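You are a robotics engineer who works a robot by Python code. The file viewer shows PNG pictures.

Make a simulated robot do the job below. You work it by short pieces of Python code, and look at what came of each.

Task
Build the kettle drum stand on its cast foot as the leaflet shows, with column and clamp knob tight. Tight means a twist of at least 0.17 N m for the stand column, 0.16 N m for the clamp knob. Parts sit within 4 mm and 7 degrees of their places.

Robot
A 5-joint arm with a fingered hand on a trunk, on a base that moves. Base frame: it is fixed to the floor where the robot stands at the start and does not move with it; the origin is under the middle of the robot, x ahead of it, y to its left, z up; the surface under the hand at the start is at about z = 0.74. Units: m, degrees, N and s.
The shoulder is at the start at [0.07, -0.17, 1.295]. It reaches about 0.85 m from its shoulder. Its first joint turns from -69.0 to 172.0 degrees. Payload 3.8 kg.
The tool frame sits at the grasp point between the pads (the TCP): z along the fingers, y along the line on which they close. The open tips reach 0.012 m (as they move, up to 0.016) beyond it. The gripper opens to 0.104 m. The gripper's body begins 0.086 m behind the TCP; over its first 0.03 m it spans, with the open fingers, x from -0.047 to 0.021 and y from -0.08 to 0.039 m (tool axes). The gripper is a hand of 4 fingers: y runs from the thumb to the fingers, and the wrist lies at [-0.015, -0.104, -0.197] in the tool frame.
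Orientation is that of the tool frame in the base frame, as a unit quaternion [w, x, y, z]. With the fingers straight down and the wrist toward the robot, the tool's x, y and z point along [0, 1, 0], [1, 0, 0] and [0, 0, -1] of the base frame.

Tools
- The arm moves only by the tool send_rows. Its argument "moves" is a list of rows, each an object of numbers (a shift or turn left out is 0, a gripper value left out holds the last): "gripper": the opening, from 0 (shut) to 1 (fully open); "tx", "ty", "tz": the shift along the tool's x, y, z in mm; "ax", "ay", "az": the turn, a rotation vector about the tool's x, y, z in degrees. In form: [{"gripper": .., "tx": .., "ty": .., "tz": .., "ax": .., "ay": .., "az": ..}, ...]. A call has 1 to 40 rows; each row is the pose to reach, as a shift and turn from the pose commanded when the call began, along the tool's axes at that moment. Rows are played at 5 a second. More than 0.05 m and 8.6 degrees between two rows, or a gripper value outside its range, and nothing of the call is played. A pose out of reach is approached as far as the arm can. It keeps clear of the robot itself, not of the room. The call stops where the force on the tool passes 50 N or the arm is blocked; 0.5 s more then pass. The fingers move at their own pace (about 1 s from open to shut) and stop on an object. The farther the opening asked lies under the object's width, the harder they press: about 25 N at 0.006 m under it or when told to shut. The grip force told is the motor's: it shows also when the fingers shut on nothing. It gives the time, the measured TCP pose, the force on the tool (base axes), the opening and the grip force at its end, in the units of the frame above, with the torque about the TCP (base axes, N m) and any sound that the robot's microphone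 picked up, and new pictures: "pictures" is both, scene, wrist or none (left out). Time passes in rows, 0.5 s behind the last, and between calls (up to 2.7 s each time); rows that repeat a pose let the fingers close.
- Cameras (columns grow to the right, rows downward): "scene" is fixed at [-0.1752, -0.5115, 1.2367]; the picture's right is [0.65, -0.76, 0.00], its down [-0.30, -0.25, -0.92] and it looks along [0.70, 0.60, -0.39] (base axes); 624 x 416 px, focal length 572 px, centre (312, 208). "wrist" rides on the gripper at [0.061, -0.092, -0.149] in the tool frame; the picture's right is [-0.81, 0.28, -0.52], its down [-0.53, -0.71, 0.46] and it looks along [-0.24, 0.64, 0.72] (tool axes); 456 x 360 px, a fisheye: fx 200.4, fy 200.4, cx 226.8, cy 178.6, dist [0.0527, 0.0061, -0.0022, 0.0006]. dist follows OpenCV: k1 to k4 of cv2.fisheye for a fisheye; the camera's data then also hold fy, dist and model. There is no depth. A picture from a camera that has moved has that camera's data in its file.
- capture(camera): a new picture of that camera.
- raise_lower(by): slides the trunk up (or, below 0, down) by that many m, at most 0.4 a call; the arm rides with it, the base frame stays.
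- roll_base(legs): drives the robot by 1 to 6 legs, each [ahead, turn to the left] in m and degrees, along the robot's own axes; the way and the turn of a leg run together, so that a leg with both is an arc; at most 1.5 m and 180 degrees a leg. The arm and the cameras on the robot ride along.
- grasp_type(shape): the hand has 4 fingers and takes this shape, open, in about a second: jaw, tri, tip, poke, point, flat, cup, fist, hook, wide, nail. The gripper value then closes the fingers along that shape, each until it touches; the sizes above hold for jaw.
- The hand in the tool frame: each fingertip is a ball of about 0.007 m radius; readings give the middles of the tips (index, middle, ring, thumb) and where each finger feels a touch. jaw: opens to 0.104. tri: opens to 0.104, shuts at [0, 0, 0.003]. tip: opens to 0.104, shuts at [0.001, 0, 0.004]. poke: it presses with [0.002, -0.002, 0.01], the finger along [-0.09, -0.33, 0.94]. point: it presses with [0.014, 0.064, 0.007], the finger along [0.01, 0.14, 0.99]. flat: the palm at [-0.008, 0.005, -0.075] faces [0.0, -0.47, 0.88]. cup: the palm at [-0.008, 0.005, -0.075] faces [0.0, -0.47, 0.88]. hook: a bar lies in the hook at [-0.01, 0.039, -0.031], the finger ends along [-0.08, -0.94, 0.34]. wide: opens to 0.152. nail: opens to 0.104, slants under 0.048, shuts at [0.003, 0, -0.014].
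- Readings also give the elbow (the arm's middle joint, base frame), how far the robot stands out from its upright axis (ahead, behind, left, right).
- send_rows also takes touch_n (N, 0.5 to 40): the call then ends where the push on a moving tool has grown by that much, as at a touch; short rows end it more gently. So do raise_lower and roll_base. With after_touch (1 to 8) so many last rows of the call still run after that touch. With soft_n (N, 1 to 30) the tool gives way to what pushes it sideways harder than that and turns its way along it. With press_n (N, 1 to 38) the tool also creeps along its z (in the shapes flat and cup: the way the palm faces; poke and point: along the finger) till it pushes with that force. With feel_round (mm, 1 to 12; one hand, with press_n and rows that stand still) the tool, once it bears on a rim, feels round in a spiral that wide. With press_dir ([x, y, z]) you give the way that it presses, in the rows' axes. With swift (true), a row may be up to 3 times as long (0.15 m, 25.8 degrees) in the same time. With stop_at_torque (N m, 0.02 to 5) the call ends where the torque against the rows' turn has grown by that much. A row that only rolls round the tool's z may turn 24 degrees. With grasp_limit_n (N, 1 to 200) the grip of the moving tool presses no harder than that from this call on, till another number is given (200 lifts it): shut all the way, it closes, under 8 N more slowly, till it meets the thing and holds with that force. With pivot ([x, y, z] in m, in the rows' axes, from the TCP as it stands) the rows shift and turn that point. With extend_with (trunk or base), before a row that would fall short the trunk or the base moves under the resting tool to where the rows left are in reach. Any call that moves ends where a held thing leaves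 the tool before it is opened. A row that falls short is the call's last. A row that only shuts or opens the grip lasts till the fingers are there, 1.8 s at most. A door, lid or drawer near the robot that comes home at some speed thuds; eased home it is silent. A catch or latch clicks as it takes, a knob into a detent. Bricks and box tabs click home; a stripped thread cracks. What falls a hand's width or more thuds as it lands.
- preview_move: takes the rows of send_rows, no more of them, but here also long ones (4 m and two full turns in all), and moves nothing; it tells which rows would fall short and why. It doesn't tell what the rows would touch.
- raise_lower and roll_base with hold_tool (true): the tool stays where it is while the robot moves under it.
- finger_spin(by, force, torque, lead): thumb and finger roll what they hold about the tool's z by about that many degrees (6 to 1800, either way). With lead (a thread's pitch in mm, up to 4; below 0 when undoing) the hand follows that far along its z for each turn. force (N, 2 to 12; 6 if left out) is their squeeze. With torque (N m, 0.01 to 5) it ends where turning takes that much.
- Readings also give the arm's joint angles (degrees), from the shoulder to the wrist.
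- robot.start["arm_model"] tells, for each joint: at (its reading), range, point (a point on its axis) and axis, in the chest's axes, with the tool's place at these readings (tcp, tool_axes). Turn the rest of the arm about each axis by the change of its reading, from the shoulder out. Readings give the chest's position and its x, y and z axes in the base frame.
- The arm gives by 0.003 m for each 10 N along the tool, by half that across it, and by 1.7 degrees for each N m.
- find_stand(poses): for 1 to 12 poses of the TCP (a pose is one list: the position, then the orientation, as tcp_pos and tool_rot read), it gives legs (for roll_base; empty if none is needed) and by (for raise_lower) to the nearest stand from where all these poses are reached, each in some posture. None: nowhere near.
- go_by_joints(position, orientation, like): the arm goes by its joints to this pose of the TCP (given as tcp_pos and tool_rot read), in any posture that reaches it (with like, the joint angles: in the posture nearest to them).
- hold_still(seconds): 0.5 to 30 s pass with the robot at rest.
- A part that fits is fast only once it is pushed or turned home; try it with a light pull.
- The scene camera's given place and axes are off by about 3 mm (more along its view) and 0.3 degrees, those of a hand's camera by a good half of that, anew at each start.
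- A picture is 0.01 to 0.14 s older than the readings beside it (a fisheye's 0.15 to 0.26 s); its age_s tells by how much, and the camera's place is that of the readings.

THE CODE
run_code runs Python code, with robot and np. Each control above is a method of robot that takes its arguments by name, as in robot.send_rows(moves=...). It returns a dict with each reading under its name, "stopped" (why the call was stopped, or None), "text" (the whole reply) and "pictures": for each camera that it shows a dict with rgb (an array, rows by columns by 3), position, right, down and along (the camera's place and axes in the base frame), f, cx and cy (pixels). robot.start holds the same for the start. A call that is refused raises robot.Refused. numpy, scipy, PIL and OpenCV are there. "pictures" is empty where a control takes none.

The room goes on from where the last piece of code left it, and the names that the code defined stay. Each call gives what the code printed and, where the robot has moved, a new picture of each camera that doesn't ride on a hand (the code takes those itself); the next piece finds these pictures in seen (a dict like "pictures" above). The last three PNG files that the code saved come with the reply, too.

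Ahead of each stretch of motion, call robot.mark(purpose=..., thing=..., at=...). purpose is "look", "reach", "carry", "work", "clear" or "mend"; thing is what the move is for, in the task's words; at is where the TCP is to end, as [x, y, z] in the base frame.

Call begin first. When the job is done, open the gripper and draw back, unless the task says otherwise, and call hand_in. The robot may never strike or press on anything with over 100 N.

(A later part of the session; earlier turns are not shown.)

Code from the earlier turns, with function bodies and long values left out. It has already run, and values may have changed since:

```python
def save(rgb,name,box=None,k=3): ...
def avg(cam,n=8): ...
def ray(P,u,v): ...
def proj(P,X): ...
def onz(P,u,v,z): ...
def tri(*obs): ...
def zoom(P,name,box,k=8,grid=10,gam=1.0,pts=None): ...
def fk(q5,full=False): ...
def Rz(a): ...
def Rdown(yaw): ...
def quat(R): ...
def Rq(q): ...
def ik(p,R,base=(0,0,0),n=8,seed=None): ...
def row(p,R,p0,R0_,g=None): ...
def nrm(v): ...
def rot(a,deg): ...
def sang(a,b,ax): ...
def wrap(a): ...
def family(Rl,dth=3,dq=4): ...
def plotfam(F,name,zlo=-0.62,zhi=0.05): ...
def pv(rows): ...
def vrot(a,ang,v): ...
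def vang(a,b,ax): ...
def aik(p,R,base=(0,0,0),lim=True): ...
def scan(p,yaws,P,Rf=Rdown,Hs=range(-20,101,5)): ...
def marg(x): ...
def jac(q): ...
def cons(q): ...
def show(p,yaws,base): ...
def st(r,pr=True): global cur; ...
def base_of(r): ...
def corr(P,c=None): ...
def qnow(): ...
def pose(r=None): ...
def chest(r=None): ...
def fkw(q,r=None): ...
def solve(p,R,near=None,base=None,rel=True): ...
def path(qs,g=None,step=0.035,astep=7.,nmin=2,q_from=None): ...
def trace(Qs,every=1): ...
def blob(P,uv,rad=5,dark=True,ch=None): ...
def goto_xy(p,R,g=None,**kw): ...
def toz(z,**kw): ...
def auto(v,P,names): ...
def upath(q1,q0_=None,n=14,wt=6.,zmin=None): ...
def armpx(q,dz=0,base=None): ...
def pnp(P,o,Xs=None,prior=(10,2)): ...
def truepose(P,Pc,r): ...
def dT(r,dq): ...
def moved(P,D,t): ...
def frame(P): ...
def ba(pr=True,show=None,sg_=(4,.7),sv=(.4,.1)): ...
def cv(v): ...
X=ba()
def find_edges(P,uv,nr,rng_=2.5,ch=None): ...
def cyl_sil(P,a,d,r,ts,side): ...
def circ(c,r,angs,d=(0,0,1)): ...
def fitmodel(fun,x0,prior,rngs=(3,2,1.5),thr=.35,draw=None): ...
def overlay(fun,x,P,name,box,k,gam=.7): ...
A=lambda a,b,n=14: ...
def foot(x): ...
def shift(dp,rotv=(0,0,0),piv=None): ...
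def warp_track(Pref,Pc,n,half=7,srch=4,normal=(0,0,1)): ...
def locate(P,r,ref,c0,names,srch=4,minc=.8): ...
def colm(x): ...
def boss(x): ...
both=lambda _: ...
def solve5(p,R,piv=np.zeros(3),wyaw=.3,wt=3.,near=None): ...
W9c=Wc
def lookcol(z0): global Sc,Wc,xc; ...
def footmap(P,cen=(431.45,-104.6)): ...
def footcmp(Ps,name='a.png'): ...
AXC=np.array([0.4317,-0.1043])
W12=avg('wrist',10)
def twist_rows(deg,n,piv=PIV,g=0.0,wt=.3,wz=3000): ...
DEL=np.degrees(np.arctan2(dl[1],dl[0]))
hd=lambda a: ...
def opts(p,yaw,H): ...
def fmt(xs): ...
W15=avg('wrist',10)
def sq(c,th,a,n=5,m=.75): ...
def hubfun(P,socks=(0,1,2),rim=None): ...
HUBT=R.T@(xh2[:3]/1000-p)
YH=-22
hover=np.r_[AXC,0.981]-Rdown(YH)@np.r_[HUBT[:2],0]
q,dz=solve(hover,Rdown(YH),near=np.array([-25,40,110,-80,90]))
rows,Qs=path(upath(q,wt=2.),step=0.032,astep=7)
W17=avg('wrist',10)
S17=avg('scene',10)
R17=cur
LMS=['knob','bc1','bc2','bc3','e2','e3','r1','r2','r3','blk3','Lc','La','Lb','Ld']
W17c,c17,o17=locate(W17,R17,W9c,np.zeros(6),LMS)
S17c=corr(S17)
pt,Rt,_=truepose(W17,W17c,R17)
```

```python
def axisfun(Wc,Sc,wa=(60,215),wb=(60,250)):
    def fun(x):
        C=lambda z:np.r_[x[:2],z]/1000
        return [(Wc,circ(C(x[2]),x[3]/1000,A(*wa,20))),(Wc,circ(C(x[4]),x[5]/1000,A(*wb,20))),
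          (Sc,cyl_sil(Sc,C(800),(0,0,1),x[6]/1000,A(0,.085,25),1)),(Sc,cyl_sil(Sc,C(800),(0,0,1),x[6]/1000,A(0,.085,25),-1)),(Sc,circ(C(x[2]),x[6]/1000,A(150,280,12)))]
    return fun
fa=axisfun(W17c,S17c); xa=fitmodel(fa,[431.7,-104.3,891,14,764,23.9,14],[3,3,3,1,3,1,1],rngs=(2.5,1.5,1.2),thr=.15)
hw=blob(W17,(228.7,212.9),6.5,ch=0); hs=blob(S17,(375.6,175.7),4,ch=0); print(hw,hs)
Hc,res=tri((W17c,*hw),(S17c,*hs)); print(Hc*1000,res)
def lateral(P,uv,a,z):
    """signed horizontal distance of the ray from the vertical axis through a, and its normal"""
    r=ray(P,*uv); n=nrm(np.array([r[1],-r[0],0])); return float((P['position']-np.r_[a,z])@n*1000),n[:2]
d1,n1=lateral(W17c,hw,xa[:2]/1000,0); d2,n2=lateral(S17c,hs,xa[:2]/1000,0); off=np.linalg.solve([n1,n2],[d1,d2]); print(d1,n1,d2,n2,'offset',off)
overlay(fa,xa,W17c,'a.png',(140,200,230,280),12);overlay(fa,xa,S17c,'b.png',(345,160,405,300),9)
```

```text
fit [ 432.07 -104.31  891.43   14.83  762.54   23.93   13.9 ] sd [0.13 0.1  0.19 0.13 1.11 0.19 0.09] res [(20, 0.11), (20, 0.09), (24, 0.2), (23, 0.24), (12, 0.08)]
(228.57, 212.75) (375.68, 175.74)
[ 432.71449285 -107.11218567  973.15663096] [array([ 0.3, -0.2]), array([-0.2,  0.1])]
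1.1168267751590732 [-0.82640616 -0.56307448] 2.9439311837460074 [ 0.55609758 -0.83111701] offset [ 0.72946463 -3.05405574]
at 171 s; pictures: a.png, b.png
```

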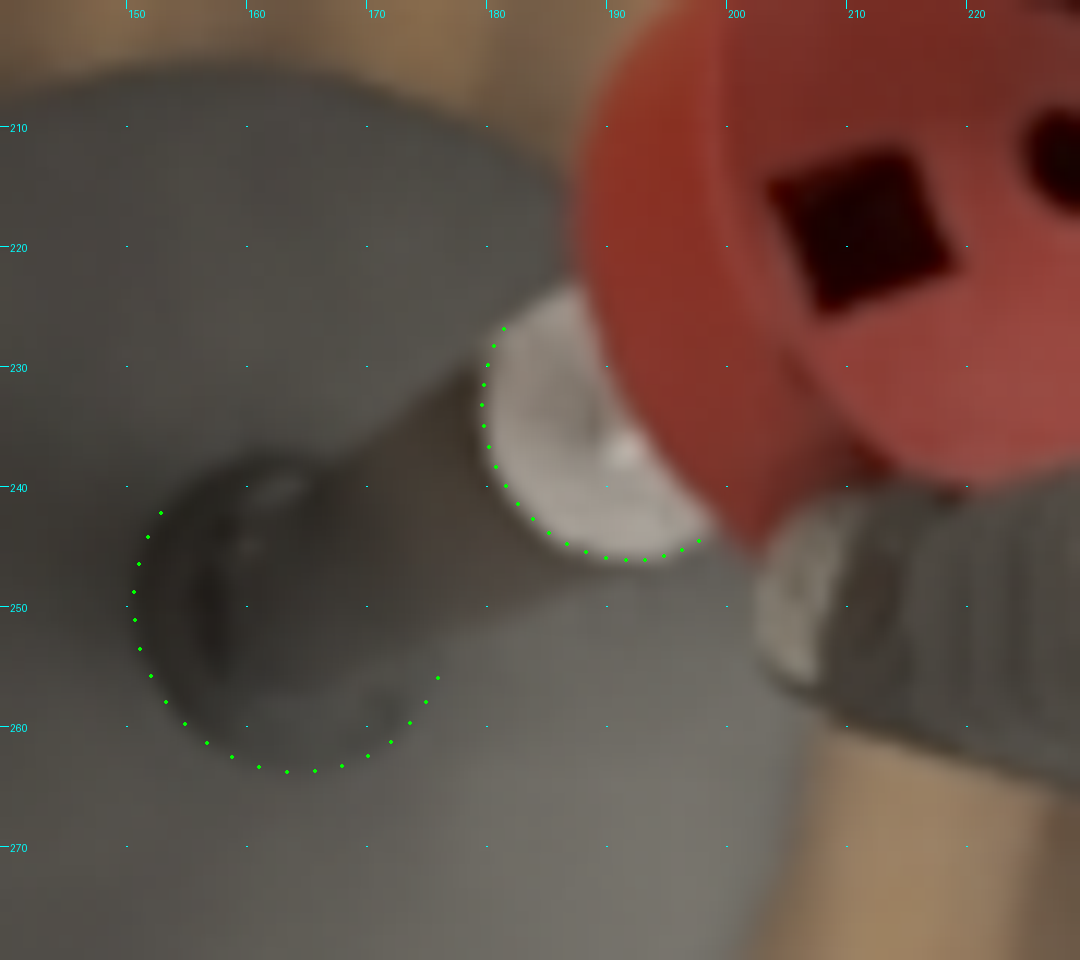

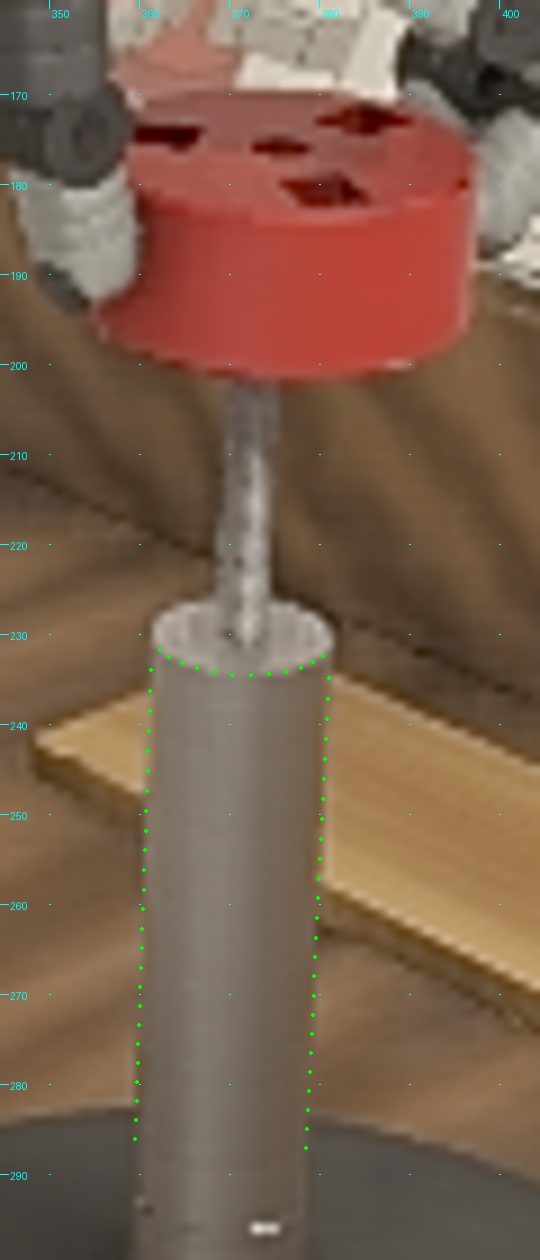

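```python
def nudge(dp,rotv=(0,0,0),piv=np.zeros(3),**kw):
    p,R=pose(); pn,Rn=shift(dp,rotv,R@piv); q=solve5(pn,Rn,piv,**kw); rows,Qs=path(q,nmin=2); q_0=qnow()
    st(robot.send_rows(moves=rows)); print('   fk moved',((fkw(qnow())[0]-fkw(q_0)[0])*1000).round(1),'joint miss',(qnow()-q).round(2))
robot.mark(purpose='carry',thing='red hub',at=[0.431,-0.104,0.908])
nudge([-0.0007,0.00305,-0.001],piv=np.array([0,0,.017]),wyaw=1.)
```

```text
solve5 pos err [ 0.02 -0.02  0.02] rot err [0.15 0.24 0.31] dq [ 0.4 -0.5 -0.1  0.1 -0.7]
t 172.5 stop None | tcp [0.4301, -0.1032, 0.964] yaw -21.8 zaxis [-0.007  0.003 -1.   ] | F [0.6, -0.2, -1.2] T [-0.01, -0.01, 0.03] | w 0.045 25.3 | q [-22.7, 40.1, 0.0, 112.9, 0.0, -81.9, 86.7] chest [-0.1021, -0.0435, 1.4585]
    {'touch': [[0.0077, 0.029, 0.0035], [-0.0074, 0.0294, 0.0039], None, [0.0011, -0.0277, 0.0028]], "joints allow a turn about the tool's z of": [0.0, 0.0]}
   fk moved [-1.4  2.2 -1.7] joint miss [ 0.01 -0.1  -0.06 -0.25  0.19]
at 172 s; pictures: scene
```

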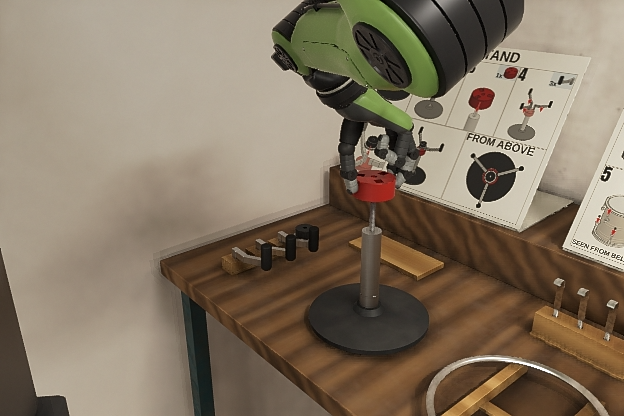

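```python
def huboff():
    W=avg('wrist',10); S=avg('scene',10)
    Wc,c,o=locate(W,cur,W17c,np.zeros(6),LMS); Sc=corr(S)
    fa=axisfun(Wc,Sc); x=fitmodel(fa,xa,[3,3,3,1,3,1,1],rngs=(2.5,1.5,1.2),thr=.15)
    pt,Rt,_=truepose(W,Wc,cur)
    hw=blob(W,(228.7,212.9),6.5,ch=0); hs=blob(S,proj(Sc,pt+Rt@(HUBT+[0.002,0.0015,0.002])),4,ch=0)
    d1,n1=lateral(Wc,hw,x[:2]/1000,0); d2,n2=lateral(Sc,hs,x[:2]/1000,0); off=np.linalg.solve([n1,n2],[d1,d2]); print(hw,hs,d1,d2,'offset',off,tri((Wc,*hw),(Sc,*hs))[0])
    zoom(Sc,'b.png',(335,145,410,240),10,gam=.7,pts=[hs]); return off
off=huboff()
```

```text
landmarks ['knob', 'bc1', 'bc2', 'bc3', 'e2', 'e3', 'r1', 'r2', 'r3', 'blk3', 'Lc', 'La', 'Lb', 'Ld'] res 0.06 0.2 true-read [ 1.3 -0.8  0.8] [-0.2   0.04 -0.54]
fit [ 432.22 -104.24  891.37   15.    762.36   24.06   13.91] sd [0.13 0.1  0.19 0.13 1.02 0.18 0.09] res [(20, 0.1), (20, 0.09), (23, 0.12), (23, 0.26), (12, 0.09)]
(228.55, 212.74) (373.72, 175.9) 0.01315886241559869 0.30068713722429713 offset [ 0.15788941 -0.25619428] [ 0.43225617 -0.10414061  0.97228266]
at 172 s; pictures: b.png
```

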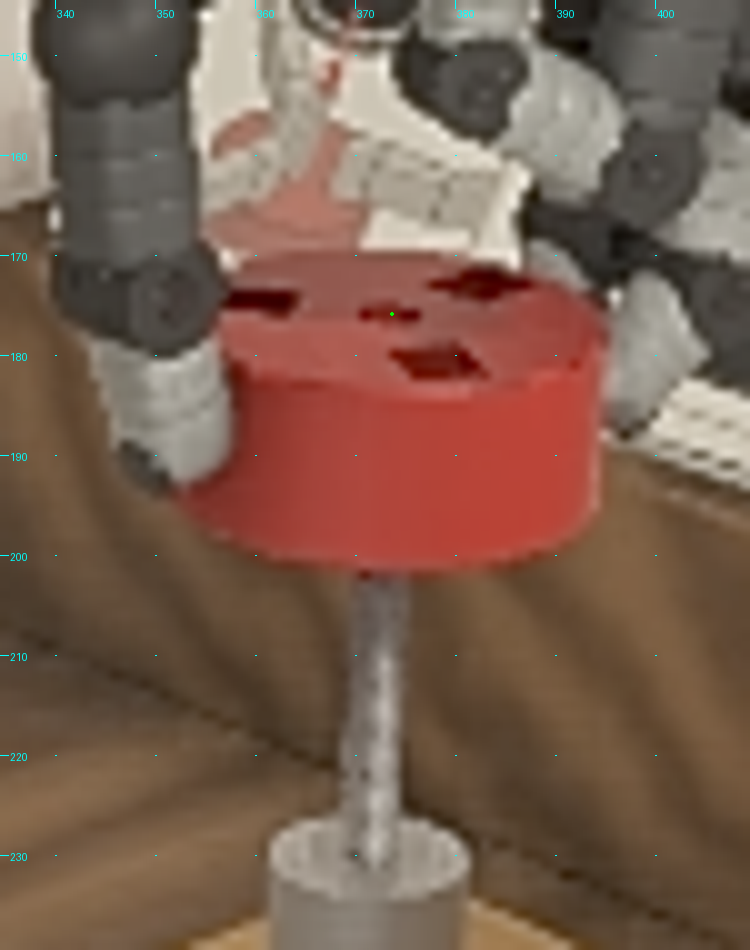

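```python
st(robot.raise_lower(by=-0.06,touch_n=5))
```

```text
t 176.6 stop the force on the tool changed by as much as was asked; the commanded pose is now the measured one | tcp [0.4301, -0.1032, 0.9093] yaw -21.9 zaxis [-0.001  0.002 -1.   ] | F [0.2, -0.3, 0.5] T [-0.01, -0.02, 0.0] | w 0.045 24.7 | q [-22.7, 40.5, 0.0, 113.4, 0.0, -82.3, 86.9] chest [-0.1009, -0.0436, 1.4008]
    {'touch': [[0.0076, 0.0282, 0.0037], [-0.0072, 0.029, 0.004], None, [0.0014, -0.0281, 0.0029]]}
at 177 s; pictures: scene
```

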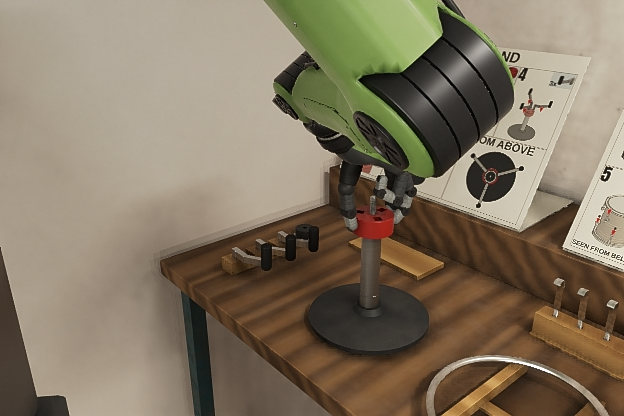

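```python
W18=avg('wrist',10); S18=avg('scene',10); R18=cur; print(cur['text'][-200:])
W18c,c18,o18=locate(W18,R18,W9c,np.zeros(6),LMS); S18c=corr(S18)
def hubside(Sc):
    def fun(x):
        C=lambda z:np.r_[AXC*1000+[.4,0],z]/1000
        return [(Sc,circ(C(x[0]),x[2]/1000,A(170,290,20)),(1,-1,-.3))]
    return fun
fh=hubside(S18c); xs=fitmodel(fh,[891,0,29.5],[3,1,.5],rngs=(2.5,1.5))
zoom(W18c,'a.png',(170,160,270,260),10,gam=.7); overlay(fh,xs,S18c,'b.png',(335,175,410,260),12)
```

```text
.4008]
chest axes: [[0.6943, 0.7197, 0.0], [-0.7197, 0.6943, 0.0001], [0.0001, -0.0001, 1.0]]
stopped: the force on the tool changed by as much as was asked; the commanded pose is now the measured one
landmarks ['knob', 'bc1', 'bc2', 'bc3', 'e3', 'r1', 'r2', 'r3', 'blk3', 'Lc', 'La', 'Lb', 'Ld'] res 0.12 0.7 true-read [ 0.2 -2.4  2.7] [-0.01  0.22 -0.32]
fit [891.35   0.    27.15] sd [0.43 1.   0.6 ] res [(19, 0.19)]
at 177 s; pictures: a.png, b.png
```

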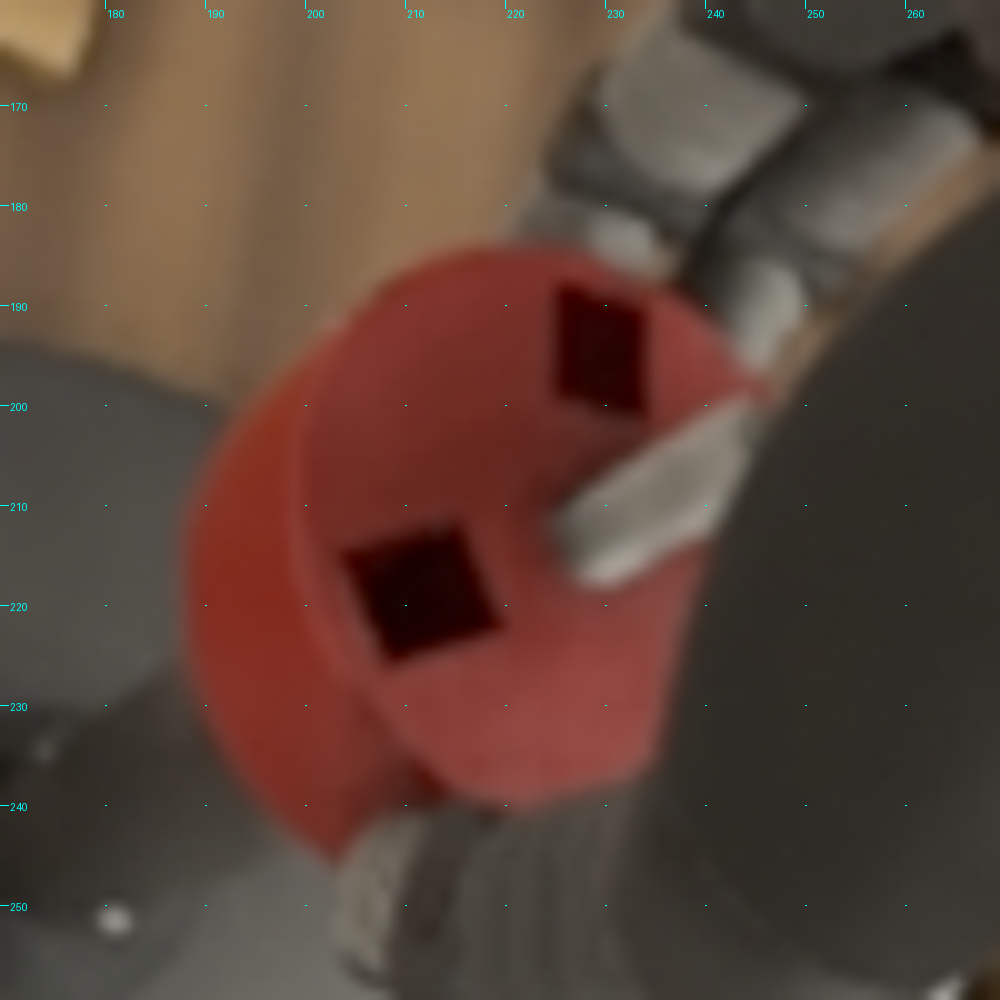

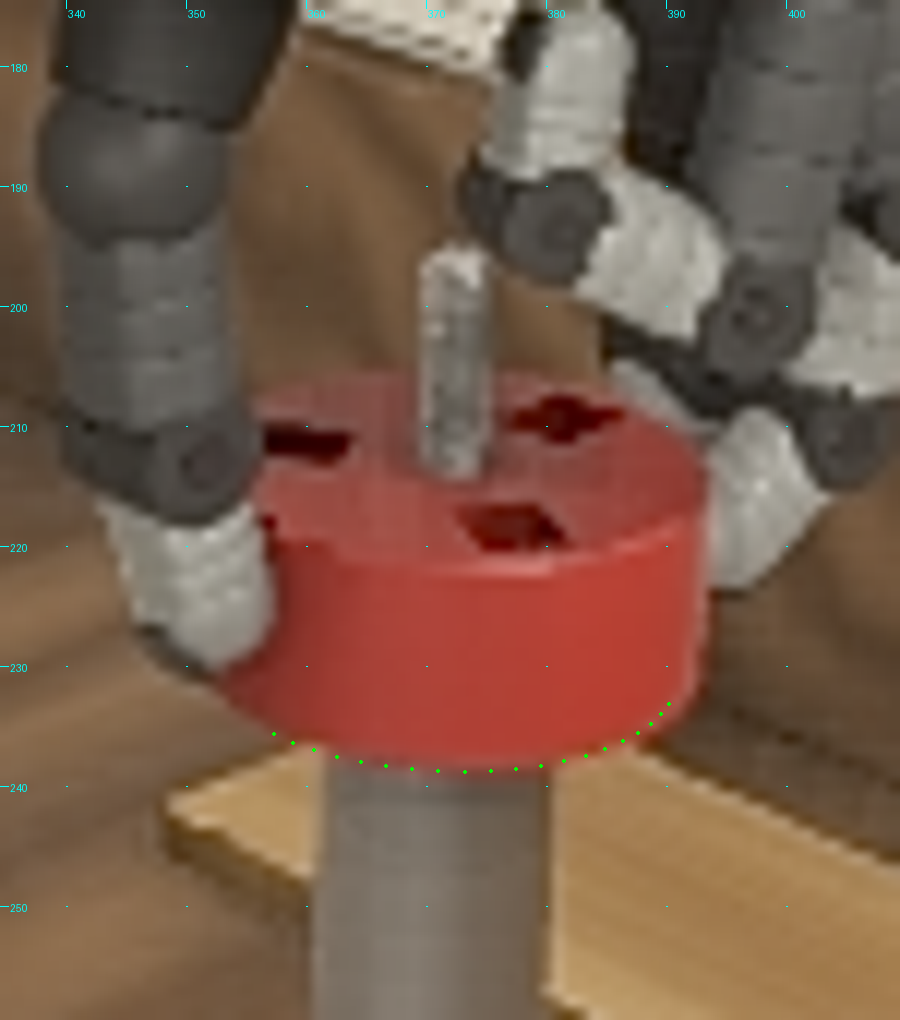

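```python
robot.mark(purpose='clear',thing='red hub',at=[0.430,-0.103,0.962])
st(robot.send_rows(moves=[{'gripper':0.6},{'gripper':0.72}]))
toz(0.962)
S19=avg('scene',6)
GRIP=0.018
def pickpt(i):
    p=X['e%d'%i]+hd(DEL)*GRIP; p[2]=0.7815; return p
robot.mark(purpose='reach',thing='first stand arm',at=pickpt(3).tolist())
st(robot.roll_base(legs=[[0,17]])); print(base_of(cur))
q,dz=solve(pickpt(3),Rdown(DEL+90),near=np.array([0,36,95,-85,76])); print(q,dz)
rows,Qs=path(upath(q,n=6,wt=2.),g=0.32,step=0.035); trace(Qs); print(pv(rows))
```

```text
t 178.0 stop None | tcp [0.43, -0.1031, 0.9088] yaw -21.9 zaxis [-0.004  0.002 -1.   ] | F [0.5, 0.4, 0.4] T [0.0, 0.0, -0.02] | w 0.0744 0.0 | q [-22.7, 40.4, 0.0, 113.3, 0.0, -82.3, 86.8] chest [-0.1007, -0.0436, 1.4008]
    {'mean force': [0.06, -0.1, 0.58], "joints allow a turn about the tool's z of": [0.0, 0.0]}
t 179.2 stop None | tcp [0.4314, -0.1031, 0.9626] yaw -22.0 zaxis [-0.004 -0.001 -1.   ] | F [-0.5, 0.1, 0.6] T [0.01, -0.02, 0.0] | w 0.0752 0.0 | q [-22.6, 40.3, 0.0, 113.1, 0.0, -82.1, 86.7] chest [-0.1019, -0.0436, 1.4553]
t 180.8 stop None | tcp [0.4254, 0.0584, 0.9611] yaw -4.6 zaxis [-0.004 -0.001 -1.   ] | F [-0.6, 0.0, -0.5] T [0.01, 0.02, 0.0] | w 0.0752 0.1 | q [-22.7, 40.4, 0.0, 113.1, 0.0, -82.0, 86.8] chest [-0.1019, -0.0441, 1.4552]
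(-0.1021238, -0.0445471, np.float64(63.409324594078925))
[  0.59871424  35.72861962  95.00662369 -85.37854789  75.89560466] -0.19994952834999044
    [-21.  40. 112. -82.  86.] [0.432 0.064 0.962] tilt 0.1 yaw -5
    [-17.  39. 109. -83.  84.] [0.446 0.077 0.963] tilt 0.1 yaw -6
    [-11.  37. 104. -84.  81.] [0.466 0.097 0.967] tilt 0.1 yaw -7
    [ -5.  36. 100. -85.  79.] [0.487 0.116 0.973] tilt 0.1 yaw -9
    [ -1.  36.  97. -85.  77.] [0.501 0.128 0.979] tilt 0.0 yaw -9
    [  1.  36.  95. -85.  76.] [0.508 0.134 0.982] tilt 0.0 yaw -10
    [  1.  36.  95. -85.  76.] [0.508 0.134 0.982] tilt 0.0 yaw -10
every row is in reach
at 181 s; pictures: scene
```

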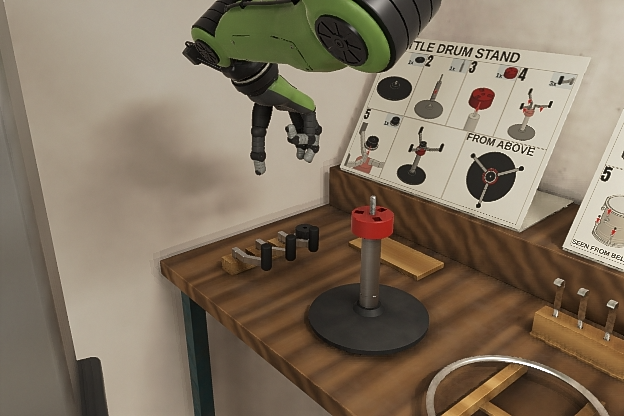

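```python
TH0=-6.
def segd(a,b,P):
    t=np.clip(((P-a)@(b-a))/((b-a)@(b-a)),0,1); return np.linalg.norm(P-a-t[:,None]*(b-a),axis=1)
def standpts(ths):
    pts=[np.r_[AXC,z] for z in np.arange(.78,.945,.01)]+list(circ(np.r_[AXC,.917],.022,A(0,330,12)))
    out={'col':np.array(pts)}
    for th in ths:
        o=[np.r_[AXC,0]+hd(th)*r+[0,0,.925+max(0,r-.05)*.25] for r in np.arange(.02,.115,.01)]+[np.r_[AXC,z]+hd(th)*.113 for z in np.arange(.93,.972,.01)]
        out[th]=np.array(o)
    return out
def clearance(q,cz,base,ths=(-126,-6,114)):
    c=np.array([base[0],base[1],cz]);Rc=Rz(base[2]); p,R,pts=fk(q,True); Sh,E,Wr=[c+Rc@x for x in pts[1:4]]; p=c+Rc@p;R=Rc@R
    cam=p+R@np.array([.061,-.092,-.149]); palm=p+R@np.array([-.012,-.02,-.1]); o={}
    for k,P in standpts(ths).items():
        o[k]=dict(up=segd(Sh,E,P).min()-.06,elb=np.linalg.norm(P-E,axis=1).min()-.075,fore=segd(E,Wr,P).min()-.055,hand=segd(Wr,palm,P).min()-.05,cam=np.linalg.norm(P-cam,axis=1).min()-.035)
    return E,{k:(min(v,key=v.get),round(min(v.values())*1000-9)) for k,v in o.items()}
PB=base_of(cur)[:2]
for i,side,Hs in((3,90,(60,63.4,68,73)),(2,90,(63,66,70,75)),(1,90,(70,75,80)),(1,-90,(56,59,62)),(2,-90,(58,61))):
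    for H in Hs:
        for x in opts(pickpt(i),DEL+side,H):
            E,c=clearance(x[:5],x[5],(*PB,H)); print(i,side,H,x[:5].round(0),'z%.2f'%x[5],'elbow',E.round(2),c)
for H in(54,58,62):
    for y in(40,55,70):
        for x in opts(X['knob'],y,H):
            E,c=clearance(x[:5],x[5],(*PB,H)); print('knob',H,y,x[:5].round(0),'z%.2f'%x[5],'elbow',E.round(2),c)
```

```text
3 90 60 [  6.  35. 101. -94.  70.] z1.20 elbow [ 0.28 -0.12  0.93] {'col': ('elb', 51), -126: ('elb', 36), -6: ('fore', 90), 114: ('fore', -17)}
3 90 63.4 [  0.  36.  95. -85.  76.] z1.26 elbow [ 0.27 -0.12  0.98] {'col': ('fore', 66), -126: ('elb', 37), -6: ('fore', 100), 114: ('fore', -15)}
3 90 68 [ -4.  37.  87. -76.  83.] z1.31 elbow [ 0.27 -0.11  1.04] {'col': ('fore', 90), -126: ('elb', 58), -6: ('fore', 117), 114: ('fore', -4)}
3 90 73 [ -8.  37.  78. -67.  89.] z1.36 elbow [ 0.27 -0.1   1.09] {'col': ('fore', 113), -126: ('elb', 95), -6: ('fore', 137), 114: ('fore', 13)}
2 90 63 [   1.   36.  112. -103.   76.] z1.19 elbow [ 0.27 -0.12  0.91] {'col': ('elb', 55), -126: ('elb', 38), -6: ('elb', 97), 114: ('fore', 10)}
2 90 66 [ -5.  37. 107. -94.  82.] z1.23 elbow [ 0.27 -0.13  0.96] {'col': ('elb', 66), -126: ('elb', 34), -6: ('elb', 104), 114: ('fore', 10)}
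2 90 70 [-10.  38. 100. -86.  88.] z1.28 elbow [ 0.27 -0.13  1.01] {'col': ('elb', 88), -126: ('elb', 42), -6: ('elb', 120), 114: ('fore', 14)}
2 90 75 [-15.  38.  92. -77.  95.] z1.33 elbow [ 0.27 -0.12  1.07] {'col': ('fore', 113), -126: ('elb', 73), -6: ('fore', 141), 114: ('fore', 25)}
1 90 70 [ -11.   38.  117. -102.   89.] z1.22 elbow [ 0.27 -0.13  0.95] {'col': ('elb', 63), -126: ('elb', 33), -6: ('elb', 102), 114: ('fore', 36)}
1 90 75 [-18.  39. 109. -91.  97.] z1.28 elbow [ 0.27 -0.13  1.02] {'col': ('elb', 89), -126: ('elb', 41), -6: ('elb', 120), 114: ('fore', 38)}
1 90 80 [-23.  39. 102. -83. 104.] z1.32 elbow [ 0.28 -0.12  1.07] {'col': ('elb', 120), -126: ('elb', 72), -6: ('elb', 144), 114: ('fore', 47)}
1 -90 56 [-48. 143.  86.  69.  43.] z1.00 elbow [ 0.37 -0.01  1.16] {'col': ('cam', 126), -126: ('up', 159), -6: ('cam', 143), 114: ('fore', 69)}
1 -90 59 [-56. 138.  85.  62.  38.] z1.07 elbow [0.39 0.01 1.19] {'col': ('cam', 126), -126: ('cam', 166), -6: ('cam', 143), 114: ('cam', 87)}
1 -90 62 [-61. 134.  84.  59.  36.] z1.11 elbow [0.4  0.02 1.2 ] {'col': ('cam', 127), -126: ('cam', 168), -6: ('cam', 144), 114: ('cam', 89)}
2 -90 58 [-57. 139.  73.  74.  37.] z1.04 elbow [0.39 0.   1.15] {'col': ('cam', 140), -126: ('up', 166), -6: ('cam', 140), 114: ('fore', 82)}
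2 -90 61 [-61. 135.  71.  71.  35.] z1.07 elbow [0.4  0.01 1.16] {'col': ('cam', 142), -126: ('cam', 184), -6: ('cam', 142), 114: ('fore', 93)}
knob 54 40 [-63. 138.  87.  -9. 150.] z1.11 elbow [ 0.4  -0.03  1.19] {'col': ('fore', 111), -126: ('fore', 142), -6: ('fore', 119), 114: ('fore', 58)}
knob 54 55 [-52. 132.  86.   5. 132.] z1.04 elbow [ 0.4  -0.07  1.16] {'col': ('fore', 93), -126: ('fore', 118), -6: ('fore', 90), 114: ('fore', 55)}
knob 54 70 [-46. 130.  82.  21. 118.] z0.99 elbow [ 0.39 -0.1   1.12] {'col': ('fore', 75), -126: ('up', 98), -6: ('fore', 68), 114: ('fore', 54)}
knob 58 40 [-64. 131.  87. -11. 147.] z1.12 elbow [ 0.41 -0.03  1.19] {'col': ('fore', 111), -126: ('fore', 143), -6: ('fore', 118), 114: ('fore', 60)}
knob 58 55 [-54. 125.  86.   2. 128.] z1.08 elbow [ 0.41 -0.07  1.17] {'col': ('fore', 96), -126: ('fore', 123), -6: ('fore', 90), 114: ('fore', 60)}
knob 58 70 [-49. 123.  81.  17. 114.] z1.04 elbow [ 0.4  -0.09  1.14] {'col': ('fore', 84), -126: ('fore', 109), -6: ('fore', 70), 114: ('fore', 64)}
knob 62 40 [-64. 124.  87. -12. 143.] z1.14 elbow [ 0.41 -0.03  1.2 ] {'col': ('fore', 112), -126: ('fore', 143), -6: ('fore', 118), 114: ('fore', 62)}
knob 62 55 [-55. 118.  85.  -0. 124.] z1.11 elbow [ 0.41 -0.07  1.17] {'col': ('fore', 98), -126: ('fore', 125), -6: ('fore', 90), 114: ('fore', 64)}
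knob 62 70 [-51. 115.  81.  14. 109.] z1.08 elbow [ 0.41 -0.09  1.15] {'col': ('fore', 92), -126: ('fore', 116), -6: ('fore', 72), 114: ('fore', 71)}
at 181 s; pictures: none, as the robot has not moved
```

```python
st(robot.send_rows(moves=rows))
toz(0.812)
```

```text
t 182.5 stop None | tcp [0.507, 0.1352, 0.9822] yaw -9.4 zaxis [-0.002 -0.001 -1.   ] | F [0.2, -1.0, 0.2] T [0.02, 0.0, 0.03] | w 0.036 3.0 | q [0.5, 35.6, 0.0, 95.3, 0.0, -85.7, 75.7] chest [-0.1018, -0.0432, 1.4552]
    {"joints allow a turn about the tool's z of": [0.0, 0.0]}
t 185.0 stop None | tcp [0.5078, 0.1351, 0.8137] yaw -9.4 zaxis [-0.002 -0.001 -1.   ] | F [-0.4, 0.0, -0.1] T [0.01, 0.01, 0.02] | w 0.033 0.1 | q [0.5, 35.7, 0.0, 95.2, 0.0, -85.5, 75.7] chest [-0.1015, -0.0442, 1.287]
at 185 s; pictures: scene
```

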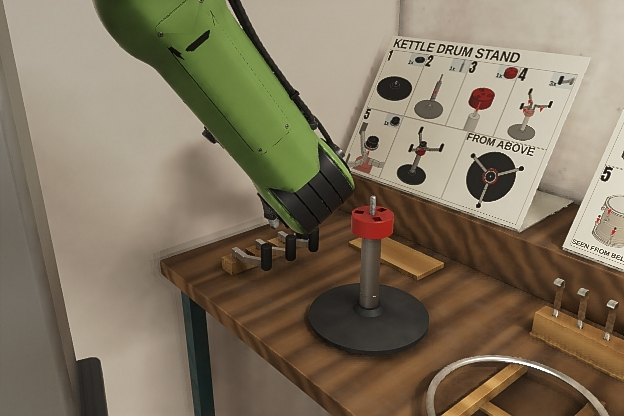

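```python
W20=avg('wrist',10); S20=avg('scene',10); R20=cur; p,R=pose(); print(cur['fingertips'])
zoom(W20,'a.png',(130,150,290,290),8,gam=.7,pts=proj(corr(W20),[X[n] for n in('e3','e2','blk3','knob','r3')]))
zoom(S20,'b.png',(225,170,335,280),10,gam=.7,pts=proj(corr(S20),[p+R@np.array(t) for t in cur['fingertips']]))
zoom(W20,'c.png',(0,0,456,360),3,grid=20,gam=.8,pts=proj(corr(W20),list(X.values())))
```

```text
[[0.0083, 0.0239, 0.0037], [-0.0089, 0.0245, 0.0033], [-0.0253, -0.0067, -0.0554], [-0.0003, -0.0255, 0.0035]]
at 185 s; pictures: a.png, b.png, c.png
```

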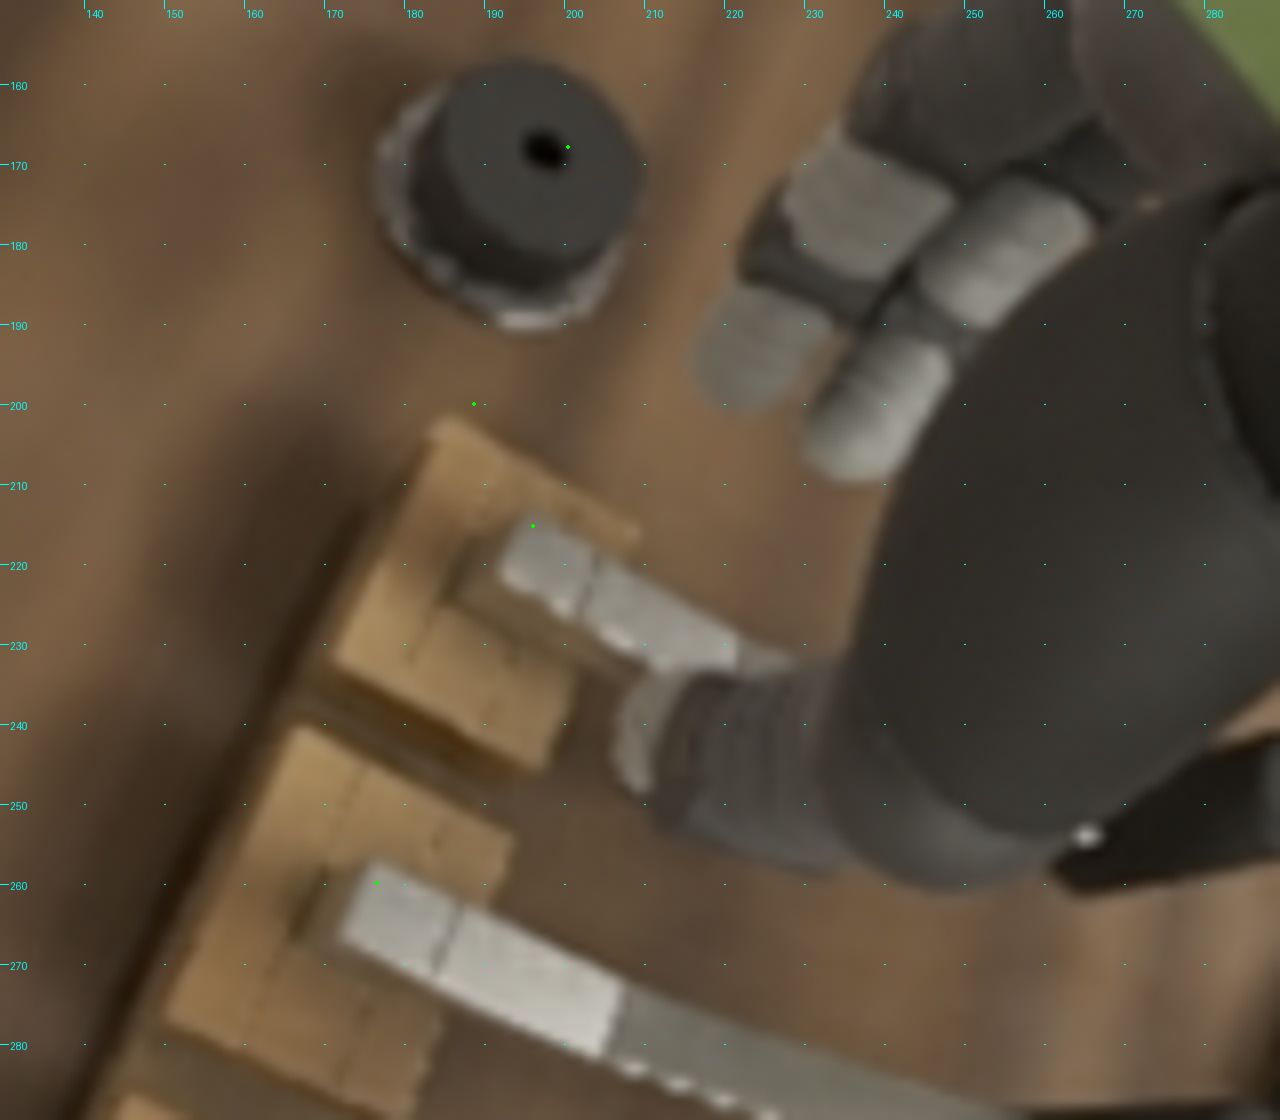

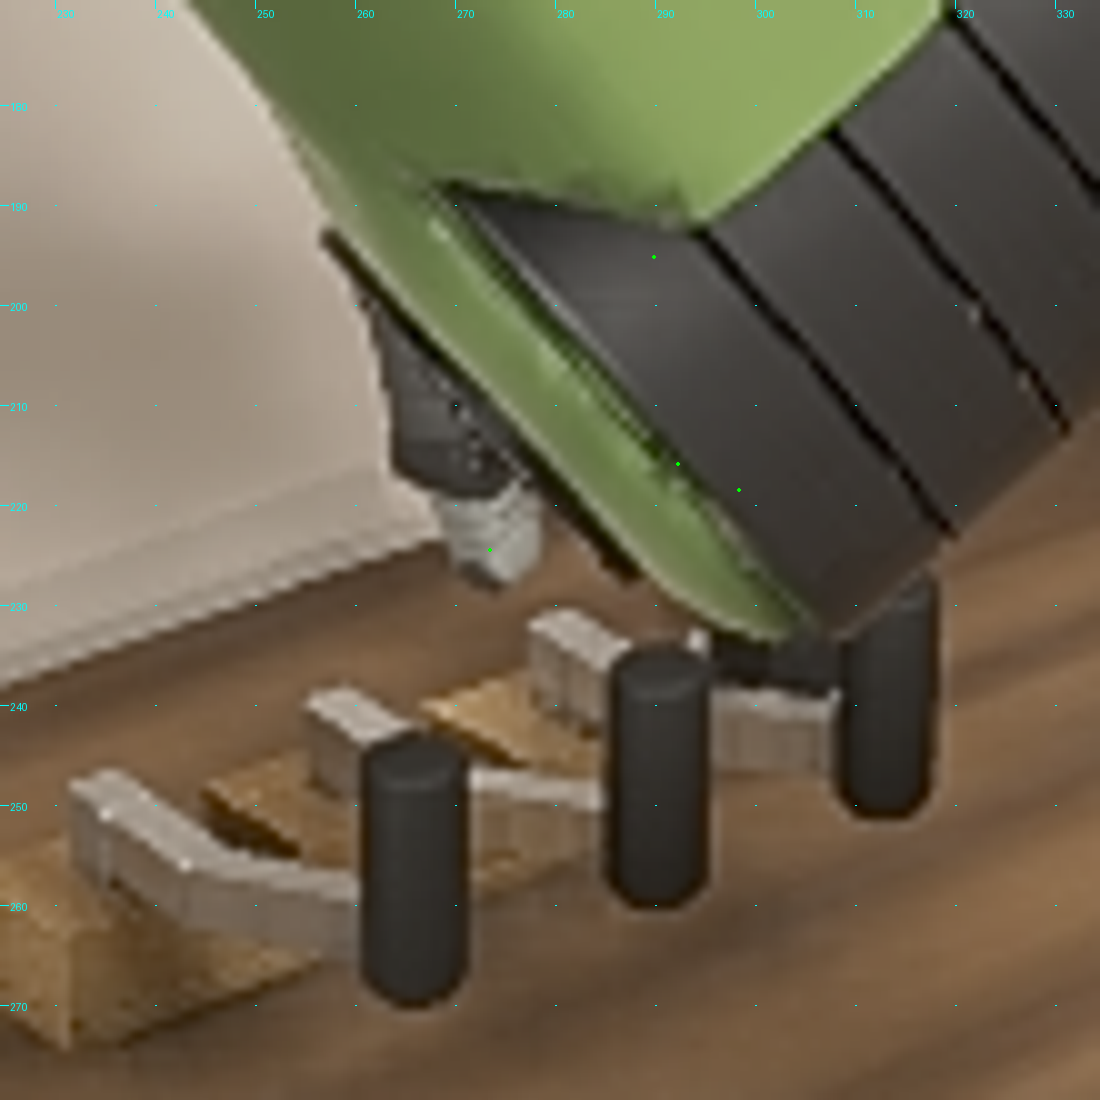

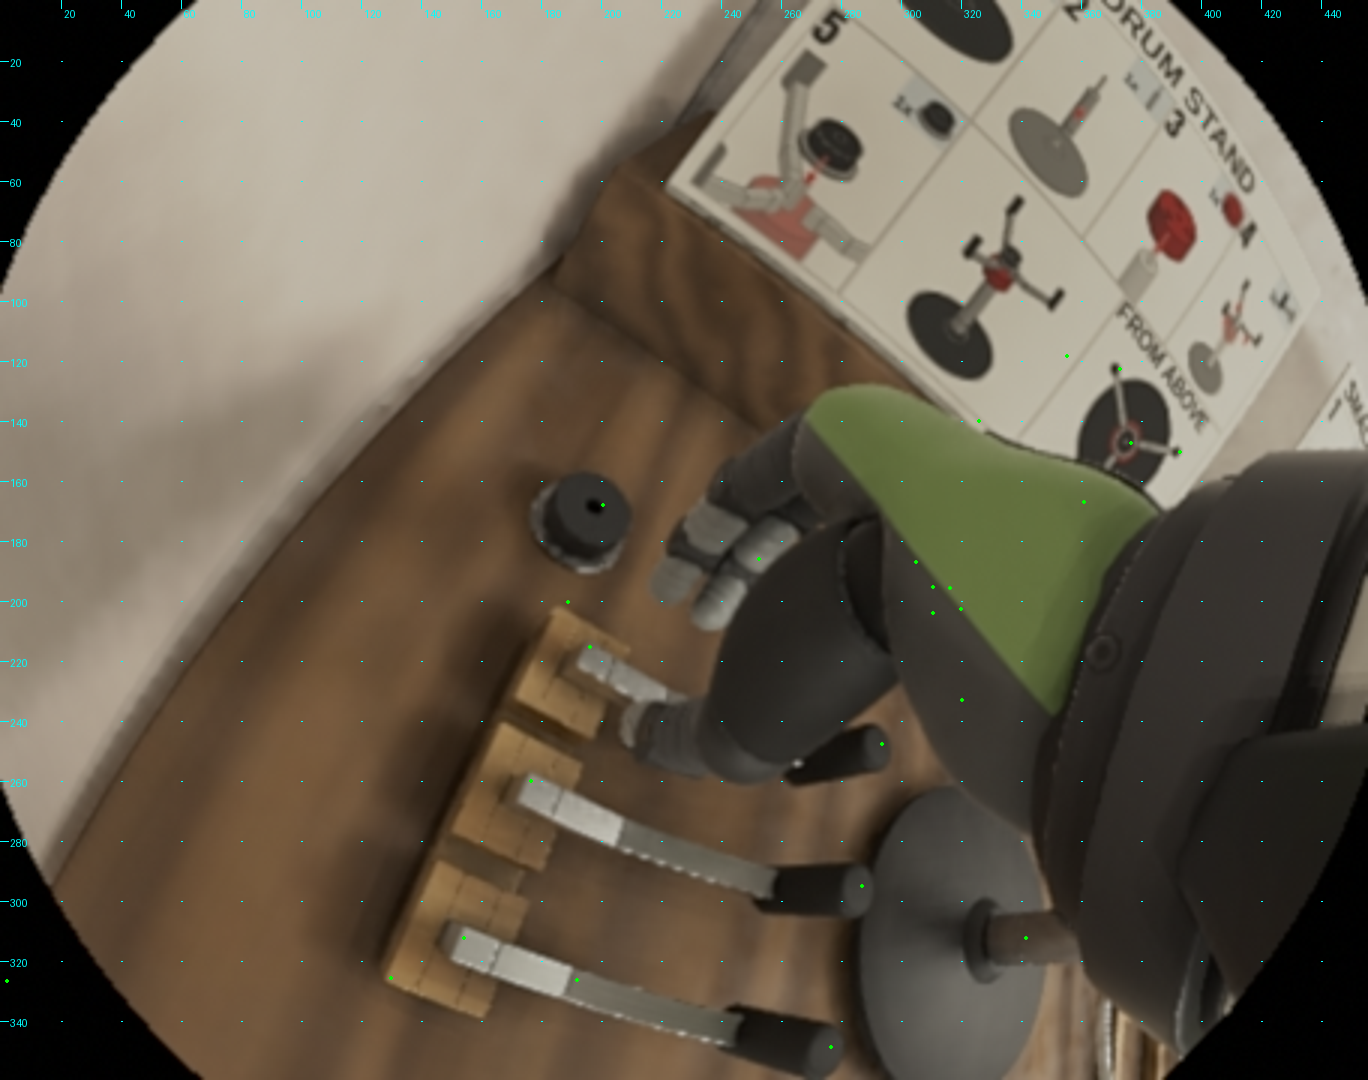

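```python
zoom(W20,'a.png',(115,270,300,360),7,gam=.7)
zoom(W15,'b.png',(0,75,135,185),9,gam=.7)
zoom(W12,'c.png',(145,70,260,175),10,gam=.7)
```

```text
at 185 s; pictures: a.png, b.png, c.png
```

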